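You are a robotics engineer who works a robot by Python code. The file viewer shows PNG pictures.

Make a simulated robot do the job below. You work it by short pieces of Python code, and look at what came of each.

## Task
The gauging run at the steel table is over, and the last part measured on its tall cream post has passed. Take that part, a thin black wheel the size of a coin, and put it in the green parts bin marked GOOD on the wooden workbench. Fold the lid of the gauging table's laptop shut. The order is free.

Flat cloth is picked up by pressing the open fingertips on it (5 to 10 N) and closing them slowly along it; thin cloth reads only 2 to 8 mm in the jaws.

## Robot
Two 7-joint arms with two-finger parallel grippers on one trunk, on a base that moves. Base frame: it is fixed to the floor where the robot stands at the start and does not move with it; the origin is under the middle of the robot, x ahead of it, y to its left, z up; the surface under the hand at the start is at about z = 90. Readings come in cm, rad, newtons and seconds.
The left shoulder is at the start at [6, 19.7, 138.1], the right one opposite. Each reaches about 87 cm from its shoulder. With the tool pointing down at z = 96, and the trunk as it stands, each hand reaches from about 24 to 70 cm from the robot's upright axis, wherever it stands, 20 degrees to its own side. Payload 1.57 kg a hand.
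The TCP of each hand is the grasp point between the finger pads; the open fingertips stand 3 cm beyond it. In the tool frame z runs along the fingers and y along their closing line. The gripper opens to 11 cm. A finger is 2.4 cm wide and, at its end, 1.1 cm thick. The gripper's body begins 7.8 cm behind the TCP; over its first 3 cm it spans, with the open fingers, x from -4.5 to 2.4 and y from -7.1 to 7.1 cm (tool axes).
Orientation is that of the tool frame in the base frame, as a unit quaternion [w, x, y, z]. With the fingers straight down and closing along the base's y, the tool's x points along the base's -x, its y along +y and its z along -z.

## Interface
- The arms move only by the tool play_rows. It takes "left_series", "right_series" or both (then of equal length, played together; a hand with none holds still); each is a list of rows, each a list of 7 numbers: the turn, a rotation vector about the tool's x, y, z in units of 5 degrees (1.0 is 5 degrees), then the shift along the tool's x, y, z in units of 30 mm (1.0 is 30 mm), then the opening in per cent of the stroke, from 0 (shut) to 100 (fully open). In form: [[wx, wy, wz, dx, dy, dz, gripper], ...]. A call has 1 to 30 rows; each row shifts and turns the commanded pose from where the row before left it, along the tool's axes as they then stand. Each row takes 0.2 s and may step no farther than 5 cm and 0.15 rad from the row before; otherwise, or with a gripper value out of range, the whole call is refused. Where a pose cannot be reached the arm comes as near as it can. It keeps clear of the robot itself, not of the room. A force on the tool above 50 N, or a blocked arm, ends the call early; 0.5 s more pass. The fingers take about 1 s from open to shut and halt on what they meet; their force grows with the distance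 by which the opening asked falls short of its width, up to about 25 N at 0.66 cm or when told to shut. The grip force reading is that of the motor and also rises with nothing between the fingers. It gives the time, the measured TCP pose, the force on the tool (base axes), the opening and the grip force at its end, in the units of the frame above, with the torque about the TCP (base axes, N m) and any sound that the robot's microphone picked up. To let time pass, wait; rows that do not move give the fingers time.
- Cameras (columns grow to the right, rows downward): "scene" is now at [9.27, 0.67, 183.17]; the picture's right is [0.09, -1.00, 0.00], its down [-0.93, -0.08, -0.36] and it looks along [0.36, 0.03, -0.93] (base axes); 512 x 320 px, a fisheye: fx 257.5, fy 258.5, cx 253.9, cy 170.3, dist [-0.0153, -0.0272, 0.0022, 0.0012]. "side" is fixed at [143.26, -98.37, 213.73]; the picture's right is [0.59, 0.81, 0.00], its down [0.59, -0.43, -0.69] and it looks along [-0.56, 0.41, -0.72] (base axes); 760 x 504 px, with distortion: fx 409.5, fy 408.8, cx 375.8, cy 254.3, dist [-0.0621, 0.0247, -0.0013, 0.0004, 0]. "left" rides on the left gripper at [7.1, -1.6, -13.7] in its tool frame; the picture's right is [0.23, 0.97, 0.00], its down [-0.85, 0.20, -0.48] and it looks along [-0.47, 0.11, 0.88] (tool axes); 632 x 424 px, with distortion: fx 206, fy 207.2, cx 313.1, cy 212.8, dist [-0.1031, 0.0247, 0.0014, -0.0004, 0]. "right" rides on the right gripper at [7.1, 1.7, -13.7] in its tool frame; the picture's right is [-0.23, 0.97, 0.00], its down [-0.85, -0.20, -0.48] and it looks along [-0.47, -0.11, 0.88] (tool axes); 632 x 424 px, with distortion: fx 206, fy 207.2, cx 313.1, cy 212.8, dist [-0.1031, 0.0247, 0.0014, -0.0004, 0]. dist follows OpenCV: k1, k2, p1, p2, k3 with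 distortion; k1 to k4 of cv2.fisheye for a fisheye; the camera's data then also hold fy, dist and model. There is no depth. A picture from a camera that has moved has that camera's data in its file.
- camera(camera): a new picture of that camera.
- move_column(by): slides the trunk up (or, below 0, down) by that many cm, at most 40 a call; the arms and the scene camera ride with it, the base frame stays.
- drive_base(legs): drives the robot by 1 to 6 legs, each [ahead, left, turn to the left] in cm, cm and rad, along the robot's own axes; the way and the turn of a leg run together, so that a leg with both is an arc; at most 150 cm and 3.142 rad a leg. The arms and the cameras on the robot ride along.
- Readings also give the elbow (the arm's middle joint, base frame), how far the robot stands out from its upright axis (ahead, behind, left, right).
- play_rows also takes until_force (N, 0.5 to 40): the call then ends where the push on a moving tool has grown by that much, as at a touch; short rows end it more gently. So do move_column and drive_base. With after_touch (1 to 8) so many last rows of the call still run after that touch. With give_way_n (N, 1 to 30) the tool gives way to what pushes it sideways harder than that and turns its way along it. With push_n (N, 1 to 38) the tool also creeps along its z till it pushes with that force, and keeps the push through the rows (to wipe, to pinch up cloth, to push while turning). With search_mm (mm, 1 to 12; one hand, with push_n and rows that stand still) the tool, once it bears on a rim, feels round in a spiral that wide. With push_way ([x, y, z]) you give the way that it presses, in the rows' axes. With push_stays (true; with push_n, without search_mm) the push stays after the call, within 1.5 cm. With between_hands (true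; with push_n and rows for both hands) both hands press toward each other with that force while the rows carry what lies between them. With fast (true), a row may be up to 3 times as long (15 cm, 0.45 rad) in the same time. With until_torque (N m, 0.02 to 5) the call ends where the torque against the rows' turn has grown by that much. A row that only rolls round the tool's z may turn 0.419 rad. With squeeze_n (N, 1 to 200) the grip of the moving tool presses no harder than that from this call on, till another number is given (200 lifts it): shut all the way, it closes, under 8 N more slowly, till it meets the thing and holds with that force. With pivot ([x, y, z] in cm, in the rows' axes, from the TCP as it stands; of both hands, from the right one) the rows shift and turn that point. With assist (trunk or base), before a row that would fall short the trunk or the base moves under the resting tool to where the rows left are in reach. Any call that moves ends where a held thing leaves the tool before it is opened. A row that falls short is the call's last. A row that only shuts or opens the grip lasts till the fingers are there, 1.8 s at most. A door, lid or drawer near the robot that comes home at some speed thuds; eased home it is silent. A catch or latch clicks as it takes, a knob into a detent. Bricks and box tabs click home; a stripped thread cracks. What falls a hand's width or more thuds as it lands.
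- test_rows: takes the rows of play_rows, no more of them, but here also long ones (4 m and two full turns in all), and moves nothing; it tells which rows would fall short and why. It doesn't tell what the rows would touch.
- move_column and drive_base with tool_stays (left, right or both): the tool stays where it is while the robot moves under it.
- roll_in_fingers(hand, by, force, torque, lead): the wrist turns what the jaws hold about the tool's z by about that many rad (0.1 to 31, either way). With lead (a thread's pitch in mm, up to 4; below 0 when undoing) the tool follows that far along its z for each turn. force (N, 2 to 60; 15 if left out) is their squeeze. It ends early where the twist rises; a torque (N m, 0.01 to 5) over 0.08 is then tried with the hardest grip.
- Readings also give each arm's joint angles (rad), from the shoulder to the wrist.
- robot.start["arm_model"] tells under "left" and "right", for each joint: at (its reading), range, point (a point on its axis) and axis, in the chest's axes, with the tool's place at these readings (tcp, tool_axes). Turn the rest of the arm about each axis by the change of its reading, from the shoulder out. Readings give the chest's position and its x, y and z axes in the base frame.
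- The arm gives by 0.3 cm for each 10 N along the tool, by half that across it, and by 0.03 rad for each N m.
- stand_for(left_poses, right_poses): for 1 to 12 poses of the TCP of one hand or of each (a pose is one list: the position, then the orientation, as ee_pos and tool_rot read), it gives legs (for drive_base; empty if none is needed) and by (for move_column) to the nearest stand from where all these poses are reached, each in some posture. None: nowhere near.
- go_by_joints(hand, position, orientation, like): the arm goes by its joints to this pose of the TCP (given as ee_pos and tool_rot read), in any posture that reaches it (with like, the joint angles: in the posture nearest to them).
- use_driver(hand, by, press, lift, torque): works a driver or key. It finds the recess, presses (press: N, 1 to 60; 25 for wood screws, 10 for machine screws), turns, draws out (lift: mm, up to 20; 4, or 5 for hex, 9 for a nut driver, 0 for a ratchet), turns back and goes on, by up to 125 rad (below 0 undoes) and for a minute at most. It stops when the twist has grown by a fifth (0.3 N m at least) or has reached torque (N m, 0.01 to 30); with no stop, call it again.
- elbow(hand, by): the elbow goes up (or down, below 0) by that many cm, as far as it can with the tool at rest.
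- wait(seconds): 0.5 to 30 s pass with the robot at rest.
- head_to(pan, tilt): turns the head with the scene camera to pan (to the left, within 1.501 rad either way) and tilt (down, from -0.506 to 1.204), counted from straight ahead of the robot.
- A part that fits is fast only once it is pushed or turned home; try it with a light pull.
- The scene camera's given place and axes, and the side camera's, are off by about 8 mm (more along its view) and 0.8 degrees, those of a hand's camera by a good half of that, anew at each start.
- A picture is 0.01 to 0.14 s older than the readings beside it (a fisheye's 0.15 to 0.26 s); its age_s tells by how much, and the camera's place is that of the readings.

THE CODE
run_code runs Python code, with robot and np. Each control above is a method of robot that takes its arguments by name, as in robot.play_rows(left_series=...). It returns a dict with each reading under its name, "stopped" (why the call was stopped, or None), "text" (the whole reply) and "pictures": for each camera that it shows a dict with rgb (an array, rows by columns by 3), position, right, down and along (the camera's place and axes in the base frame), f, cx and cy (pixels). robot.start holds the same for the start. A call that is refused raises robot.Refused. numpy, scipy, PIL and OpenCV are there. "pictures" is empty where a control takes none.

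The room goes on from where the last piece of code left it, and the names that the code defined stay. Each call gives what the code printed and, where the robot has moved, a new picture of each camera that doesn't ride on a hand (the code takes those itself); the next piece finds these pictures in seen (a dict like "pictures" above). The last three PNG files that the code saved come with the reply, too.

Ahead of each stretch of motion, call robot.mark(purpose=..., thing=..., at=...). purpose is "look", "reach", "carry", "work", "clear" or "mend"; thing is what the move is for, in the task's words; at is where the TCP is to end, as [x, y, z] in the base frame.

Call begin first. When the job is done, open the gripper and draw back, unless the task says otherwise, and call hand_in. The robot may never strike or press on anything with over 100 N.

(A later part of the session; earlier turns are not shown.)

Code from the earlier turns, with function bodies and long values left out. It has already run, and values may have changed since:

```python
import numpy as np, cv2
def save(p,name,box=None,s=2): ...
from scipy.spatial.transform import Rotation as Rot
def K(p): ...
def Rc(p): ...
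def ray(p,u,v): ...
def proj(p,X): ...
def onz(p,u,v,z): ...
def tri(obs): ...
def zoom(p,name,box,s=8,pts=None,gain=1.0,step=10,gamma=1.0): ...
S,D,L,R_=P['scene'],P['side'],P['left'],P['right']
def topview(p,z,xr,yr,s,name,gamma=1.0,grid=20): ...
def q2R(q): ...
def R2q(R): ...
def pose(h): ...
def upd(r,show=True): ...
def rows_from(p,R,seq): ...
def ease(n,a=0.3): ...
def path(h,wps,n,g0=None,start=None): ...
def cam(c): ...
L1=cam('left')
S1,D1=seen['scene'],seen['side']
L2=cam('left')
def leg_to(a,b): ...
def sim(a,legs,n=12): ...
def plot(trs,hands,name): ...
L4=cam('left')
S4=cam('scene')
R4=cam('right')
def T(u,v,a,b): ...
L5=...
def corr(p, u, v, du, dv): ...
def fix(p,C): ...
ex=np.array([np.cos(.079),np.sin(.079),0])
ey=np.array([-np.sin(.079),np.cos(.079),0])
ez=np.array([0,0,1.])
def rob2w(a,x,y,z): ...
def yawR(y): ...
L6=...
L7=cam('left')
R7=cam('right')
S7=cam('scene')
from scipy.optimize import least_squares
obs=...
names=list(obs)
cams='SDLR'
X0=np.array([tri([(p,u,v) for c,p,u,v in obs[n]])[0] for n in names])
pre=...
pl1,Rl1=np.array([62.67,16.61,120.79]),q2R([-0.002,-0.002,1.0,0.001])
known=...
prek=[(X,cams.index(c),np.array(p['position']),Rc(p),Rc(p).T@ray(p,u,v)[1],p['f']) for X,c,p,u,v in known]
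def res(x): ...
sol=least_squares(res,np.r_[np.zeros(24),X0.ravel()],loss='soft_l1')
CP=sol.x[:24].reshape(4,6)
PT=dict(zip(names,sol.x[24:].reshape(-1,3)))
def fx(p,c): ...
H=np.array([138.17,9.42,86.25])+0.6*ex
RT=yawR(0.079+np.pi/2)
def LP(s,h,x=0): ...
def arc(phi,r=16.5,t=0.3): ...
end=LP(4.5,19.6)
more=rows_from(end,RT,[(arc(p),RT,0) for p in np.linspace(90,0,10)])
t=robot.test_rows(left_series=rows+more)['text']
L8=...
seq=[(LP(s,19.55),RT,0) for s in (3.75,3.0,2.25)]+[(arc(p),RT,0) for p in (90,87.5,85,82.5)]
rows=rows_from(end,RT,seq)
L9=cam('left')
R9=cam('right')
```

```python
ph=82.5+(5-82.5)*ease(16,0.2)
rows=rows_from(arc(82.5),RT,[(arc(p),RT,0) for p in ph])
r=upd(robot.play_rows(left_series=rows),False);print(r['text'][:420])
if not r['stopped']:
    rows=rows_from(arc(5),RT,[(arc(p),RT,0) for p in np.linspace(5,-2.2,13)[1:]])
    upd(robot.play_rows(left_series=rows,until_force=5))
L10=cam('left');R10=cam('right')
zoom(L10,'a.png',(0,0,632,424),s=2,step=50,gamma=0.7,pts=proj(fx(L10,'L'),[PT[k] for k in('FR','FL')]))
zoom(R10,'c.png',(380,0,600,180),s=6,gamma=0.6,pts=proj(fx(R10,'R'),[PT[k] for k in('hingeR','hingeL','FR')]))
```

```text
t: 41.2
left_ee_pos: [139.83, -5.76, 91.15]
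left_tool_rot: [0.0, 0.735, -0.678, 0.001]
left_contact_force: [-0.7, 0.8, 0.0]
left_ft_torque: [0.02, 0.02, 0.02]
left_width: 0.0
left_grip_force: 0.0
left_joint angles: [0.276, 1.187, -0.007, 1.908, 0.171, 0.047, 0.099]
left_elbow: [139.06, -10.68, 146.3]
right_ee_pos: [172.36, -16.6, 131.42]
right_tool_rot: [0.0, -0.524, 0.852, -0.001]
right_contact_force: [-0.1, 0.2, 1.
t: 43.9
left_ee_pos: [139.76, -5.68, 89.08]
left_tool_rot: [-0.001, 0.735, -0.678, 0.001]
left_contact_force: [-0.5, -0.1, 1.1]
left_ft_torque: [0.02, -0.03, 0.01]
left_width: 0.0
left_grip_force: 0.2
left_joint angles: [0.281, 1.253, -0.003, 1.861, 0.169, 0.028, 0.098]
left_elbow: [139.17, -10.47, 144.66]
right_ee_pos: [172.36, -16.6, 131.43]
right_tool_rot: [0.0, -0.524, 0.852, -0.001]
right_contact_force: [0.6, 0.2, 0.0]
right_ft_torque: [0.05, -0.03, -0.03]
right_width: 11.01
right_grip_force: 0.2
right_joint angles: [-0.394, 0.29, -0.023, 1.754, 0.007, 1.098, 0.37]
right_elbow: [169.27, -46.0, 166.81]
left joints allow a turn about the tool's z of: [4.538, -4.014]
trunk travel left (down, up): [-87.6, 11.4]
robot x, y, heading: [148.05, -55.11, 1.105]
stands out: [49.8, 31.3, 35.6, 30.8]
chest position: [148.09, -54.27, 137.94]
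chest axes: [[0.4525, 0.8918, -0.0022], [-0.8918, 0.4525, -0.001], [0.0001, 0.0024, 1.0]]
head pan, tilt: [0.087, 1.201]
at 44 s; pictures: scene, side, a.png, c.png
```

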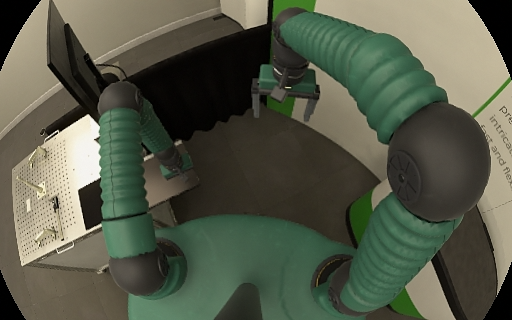

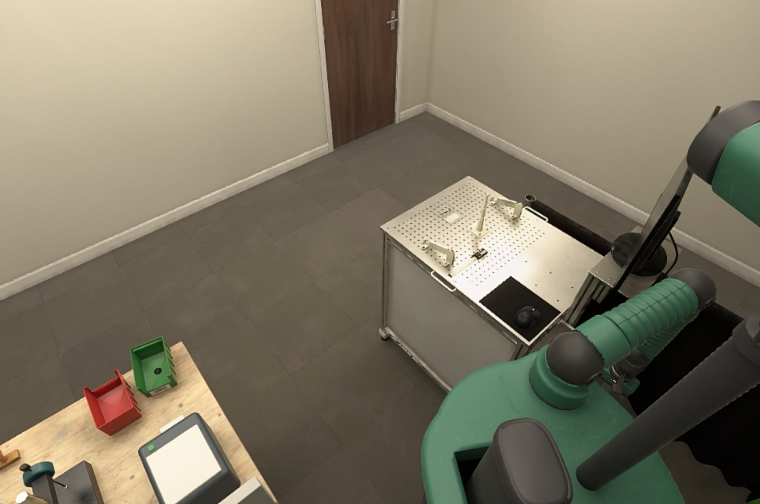

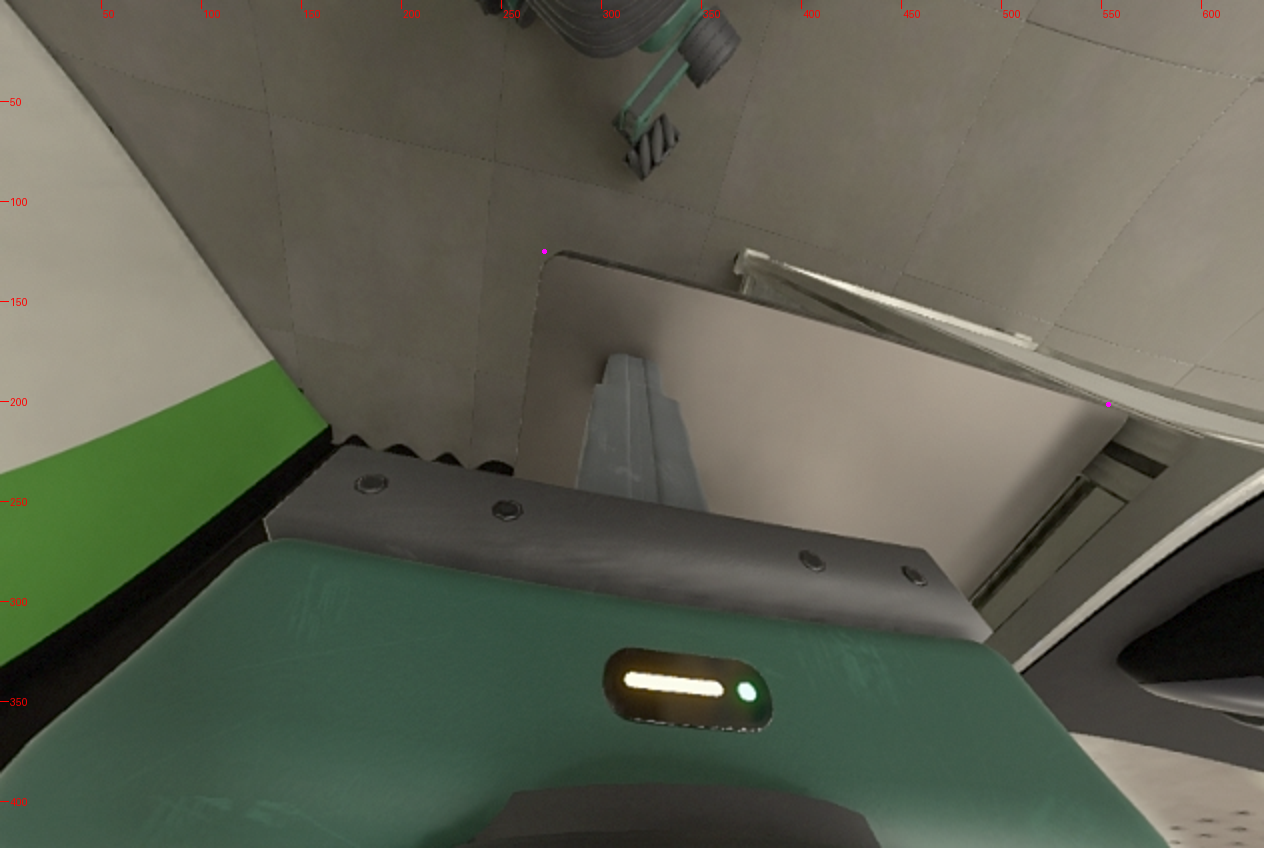

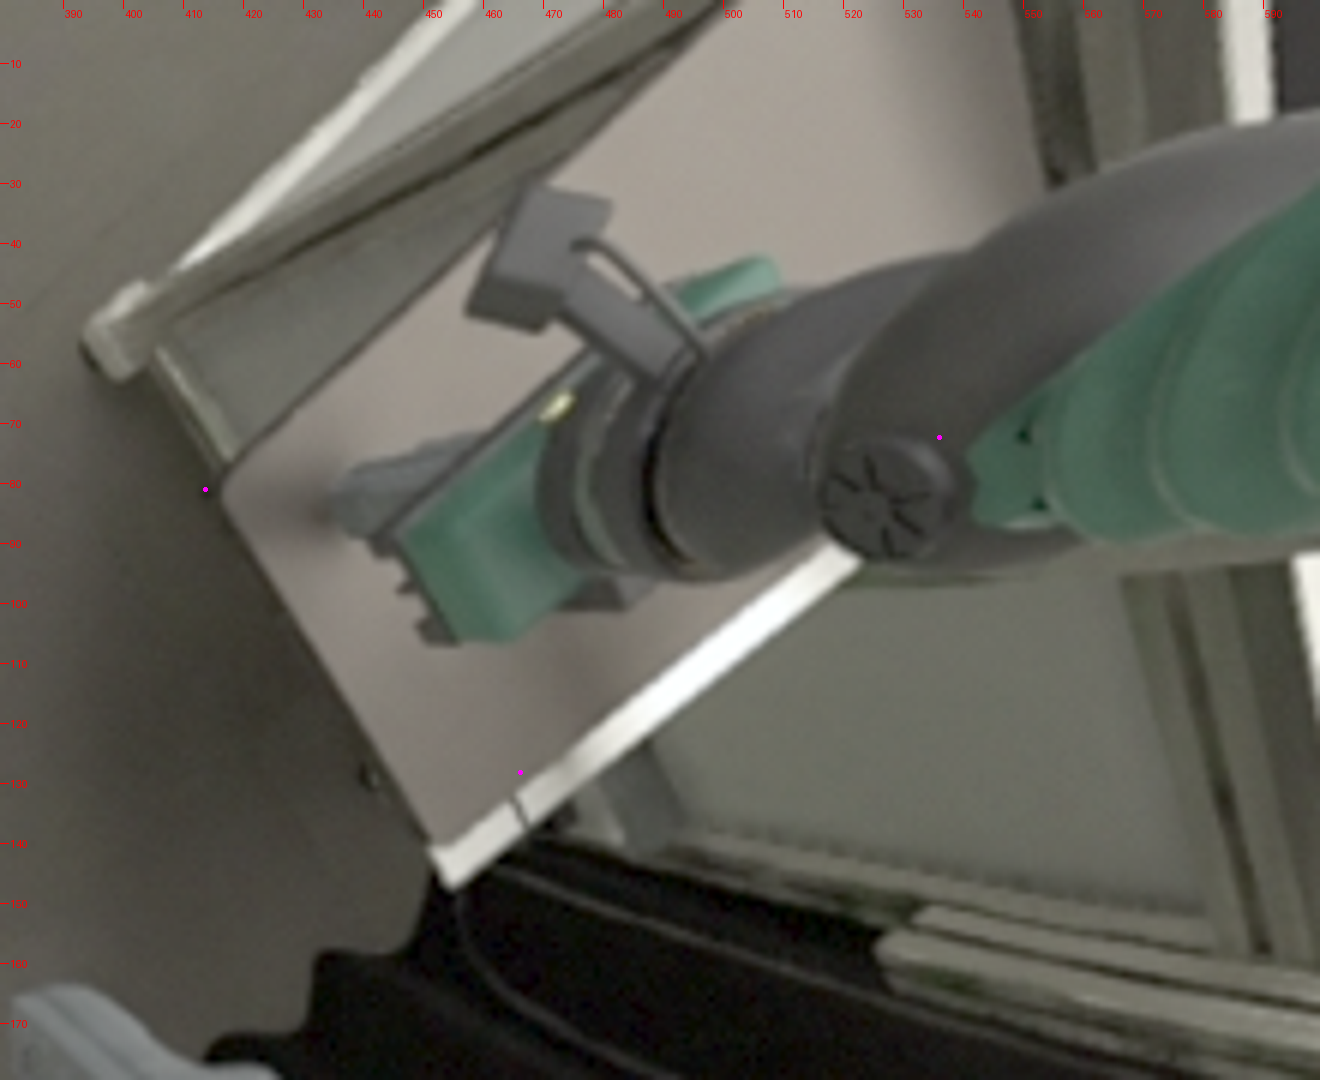

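```python
upd(robot.play_rows(left_series=[[0,0,0,0,0,0.1/3,0]]*7,until_force=4))
L11=cam('left');R11=cam('right')
zoom(L11,'a.png',(240,100,600,280),s=4,step=50,gamma=0.7)
```

```text
t: 45.0
left_ee_pos: [139.8, -5.68, 89.09]
left_tool_rot: [-0.001, 0.735, -0.678, 0.001]
left_contact_force: [-0.3, -0.2, 0.3]
left_ft_torque: [0.02, -0.02, 0.0]
left_width: 0.0
left_grip_force: 0.0
left_joint angles: [0.281, 1.251, -0.003, 1.862, 0.169, 0.028, 0.098]
left_elbow: [139.17, -10.47, 144.66]
right_ee_pos: [172.37, -16.57, 131.41]
right_tool_rot: [0.0, -0.524, 0.852, -0.001]
right_contact_force: [-0.5, 0.5, -0.6]
right_ft_torque: [0.01, -0.02, -0.01]
right_width: 11.01
right_grip_force: 0.1
right_joint angles: [-0.394, 0.29, -0.023, 1.754, 0.007, 1.098, 0.37]
right_elbow: [169.27, -46.0, 166.81]
left joints allow a turn about the tool's z of: [4.538, -4.014]
trunk travel left (down, up): [-87.6, 11.4]
robot x, y, heading: [148.05, -55.11, 1.105]
stands out: [49.8, 31.3, 35.6, 30.8]
chest position: [148.1, -54.24, 137.93]
chest axes: [[0.4525, 0.8918, -0.0024], [-0.8918, 0.4525, -0.001], [0.0002, 0.0026, 1.0]]
head pan, tilt: [0.087, 1.201]
stopped in row 3 (left hand): the force on the tool changed by as much as was asked; the commanded pose now lies on the row's line, as far along as the tool got
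at 45 s; pictures: scene, side, a.png
```

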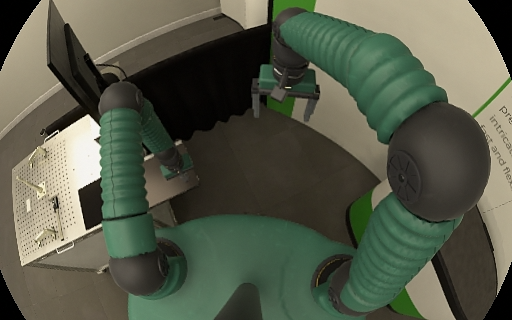

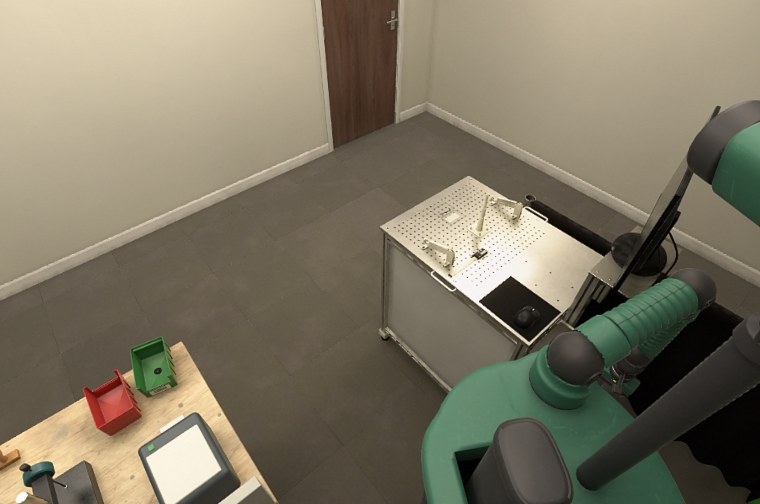

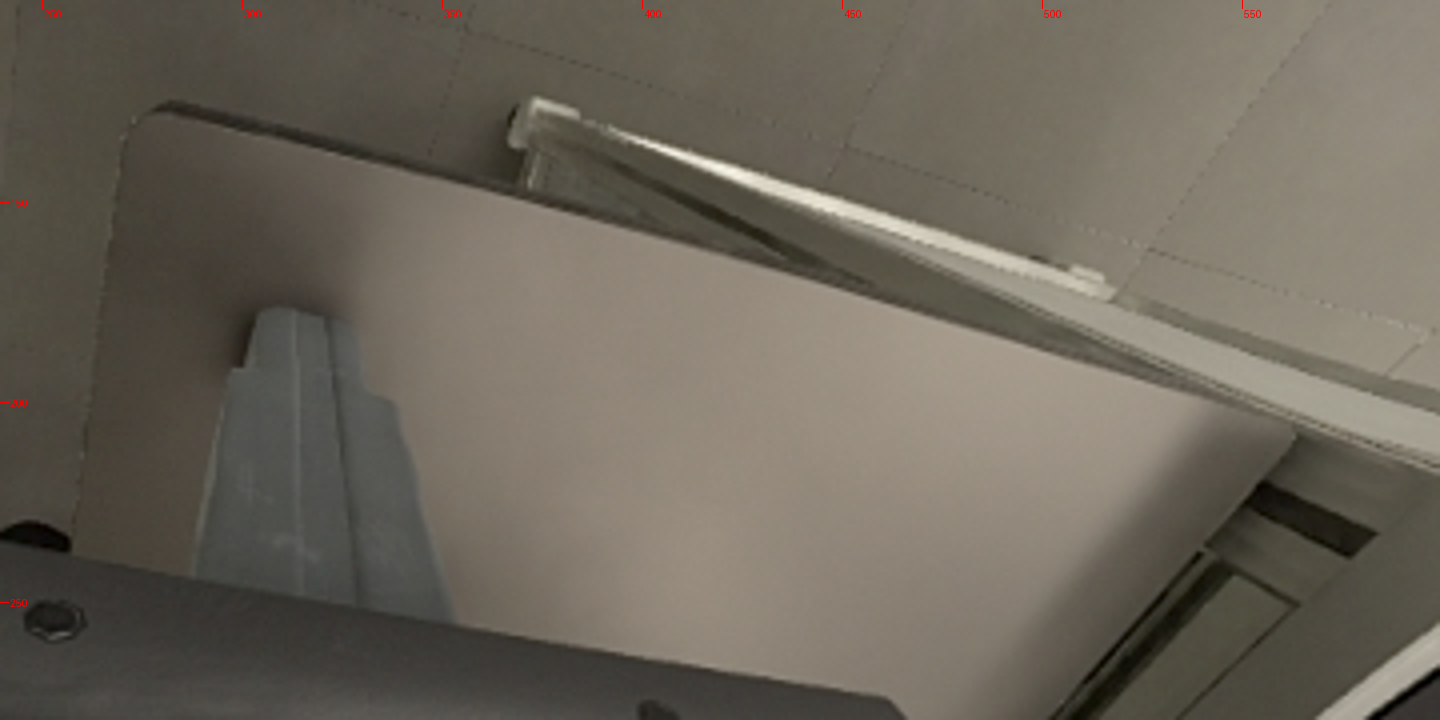

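```python
pl,Rl=pose('left')
tgt=pl+[6,-3,21]
rows=path('left',[(pl+[0,0,3],Rl,0),(tgt,Rl,100)],10,g0=0)
t=robot.test_rows(left_series=rows)['text'];print(t)
if 'every row' in t:
    robot.mark(purpose='clear',thing="lid of the gauging table's laptop",at=[float(x) for x in tgt])
    upd(robot.play_rows(left_series=rows))
L12=cam('left');R12=cam('right');S12=cam('scene')
zoom(L12,'a.png',(0,0,632,424),s=2,step=50,gamma=0.7,pts=proj(fx(L12,'L'),[PT[k] for k in('FR','FL')]))
zoom(S12,'b.png',(105,120,215,225),s=8,gamma=0.6)
zoom(R12,'c.png',(380,0,600,180),s=6,gamma=0.6,pts=proj(fx(R12,'R'),[PT[k] for k in('hingeR','hingeL','FR')]))
```

```text
every row is in reach
t: 48.0
left_ee_pos: [145.8, -8.75, 110.11]
left_tool_rot: [0.001, 0.735, -0.678, 0.001]
left_contact_force: [0.3, -0.3, 0.8]
left_ft_torque: [0.03, -0.02, 0.03]
left_width: 10.96
left_grip_force: 0.1
left_joint angles: [-0.026, 0.574, -0.129, 2.22, 0.199, 0.358, 0.279]
left_elbow: [142.23, -22.55, 162.15]
right_ee_pos: [172.41, -16.61, 131.42]
right_tool_rot: [0.0, -0.524, 0.852, -0.001]
right_contact_force: [-0.3, -0.3, -0.4]
right_ft_torque: [0.01, -0.01, 0.04]
right_width: 11.01
right_grip_force: 0.1
right_joint angles: [-0.394, 0.29, -0.023, 1.752, 0.007, 1.098, 0.37]
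right_elbow: [169.27, -46.0, 166.81]
left joints allow a turn about the tool's z of: [4.538, -2.618]
trunk travel left (down, up): [-87.6, 11.4]
robot x, y, heading: [148.05, -55.11, 1.105]
stands out: [49.8, 31.2, 30.4, 30.8]
chest position: [148.13, -54.3, 137.94]
chest axes: [[0.4525, 0.8918, -0.0021], [-0.8918, 0.4525, -0.0006], [0.0004, 0.0022, 1.0]]
head pan, tilt: [0.087, 1.201]
at 48 s; pictures: scene, side, a.png, b.png, c.png
```

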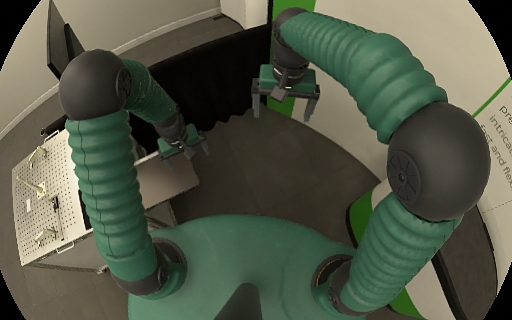

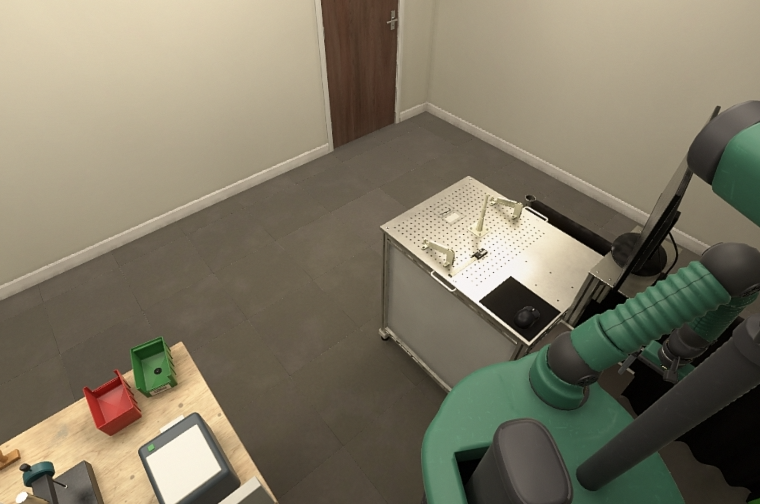

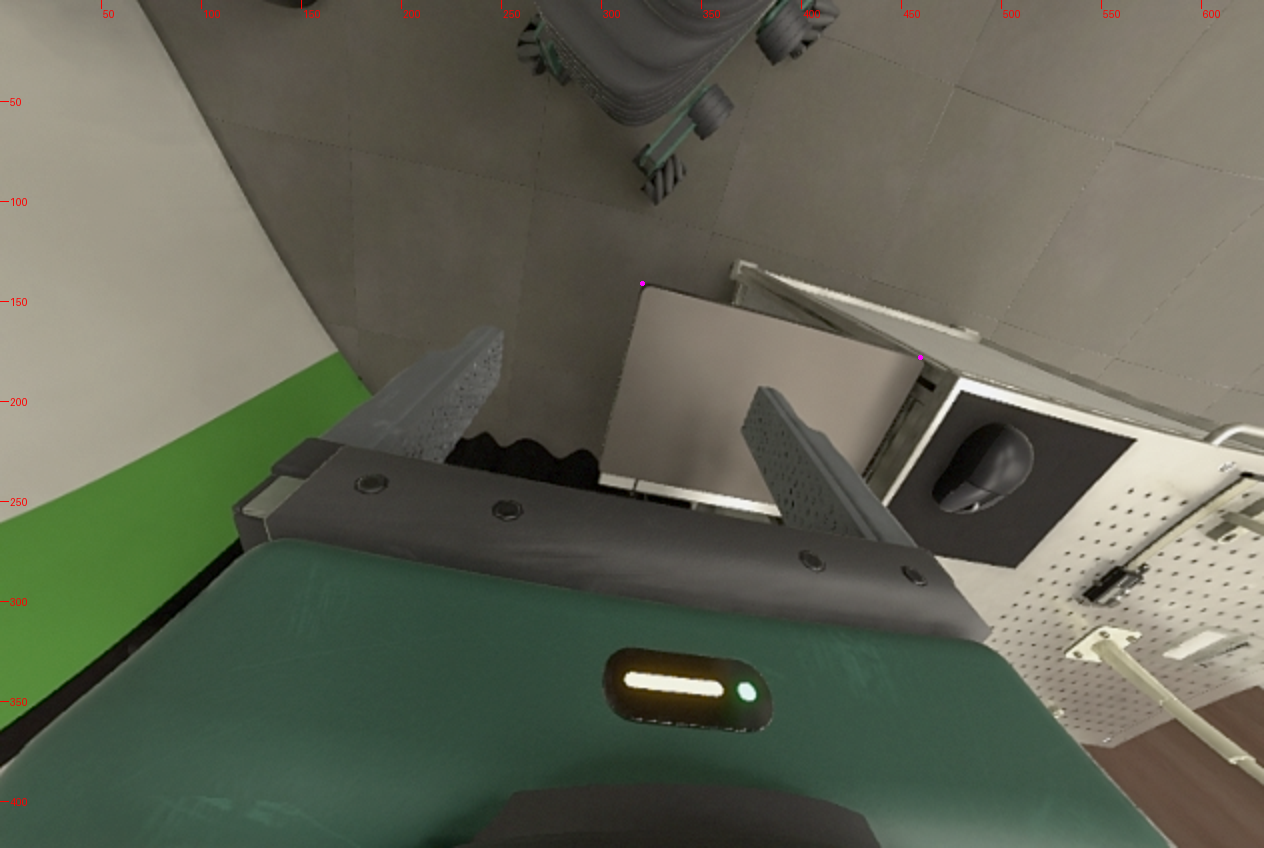

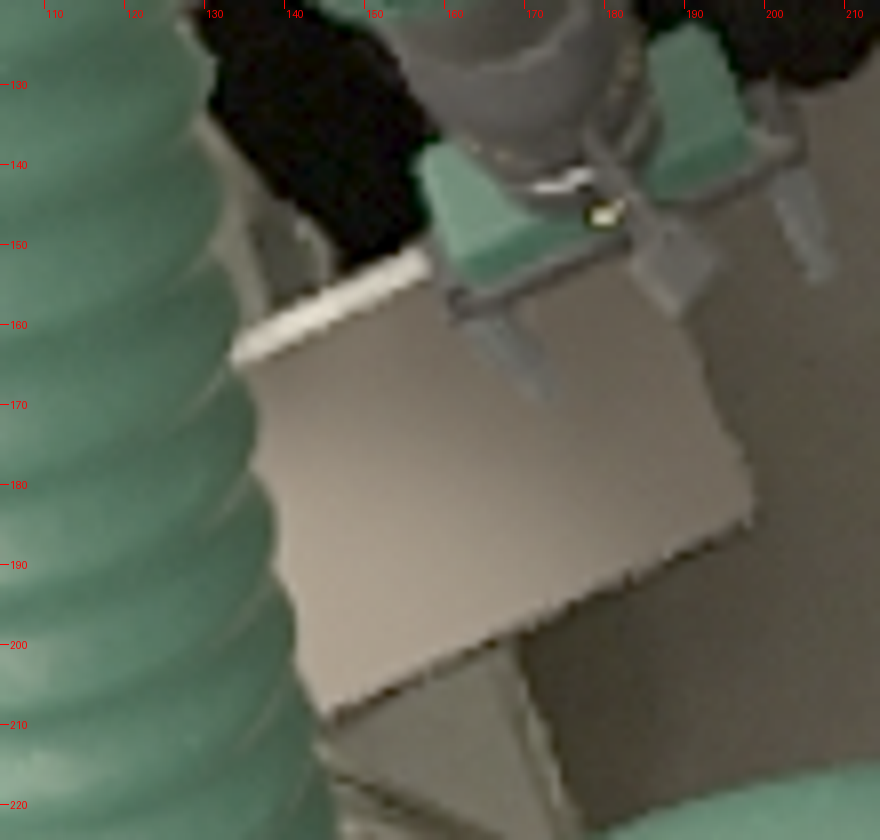

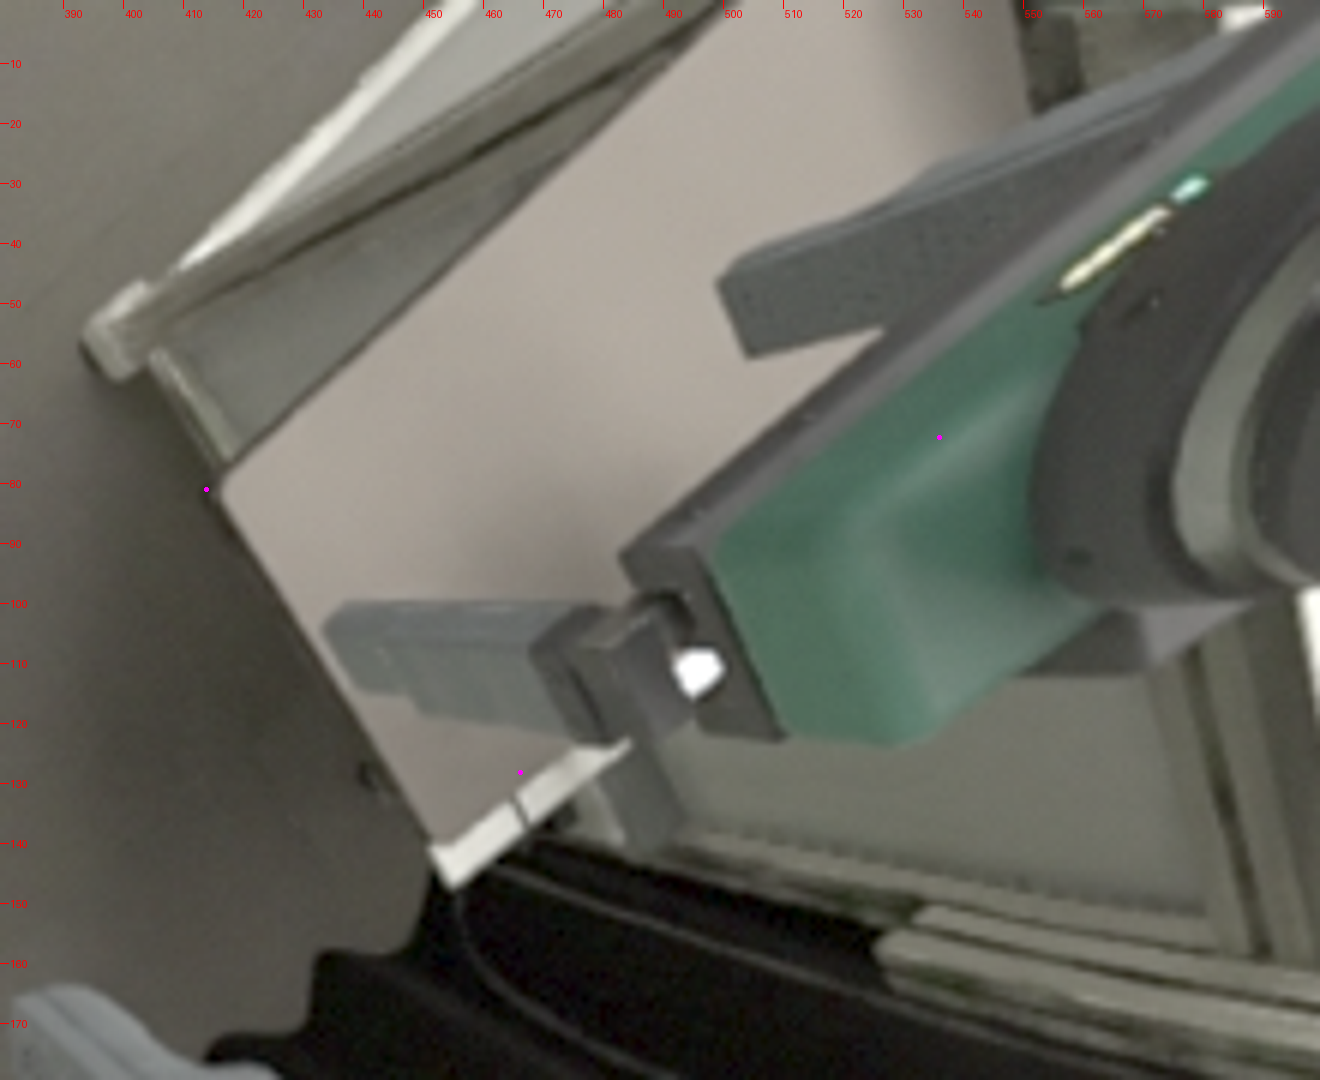

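Request:
hand_in()

```text
Handed in.
```

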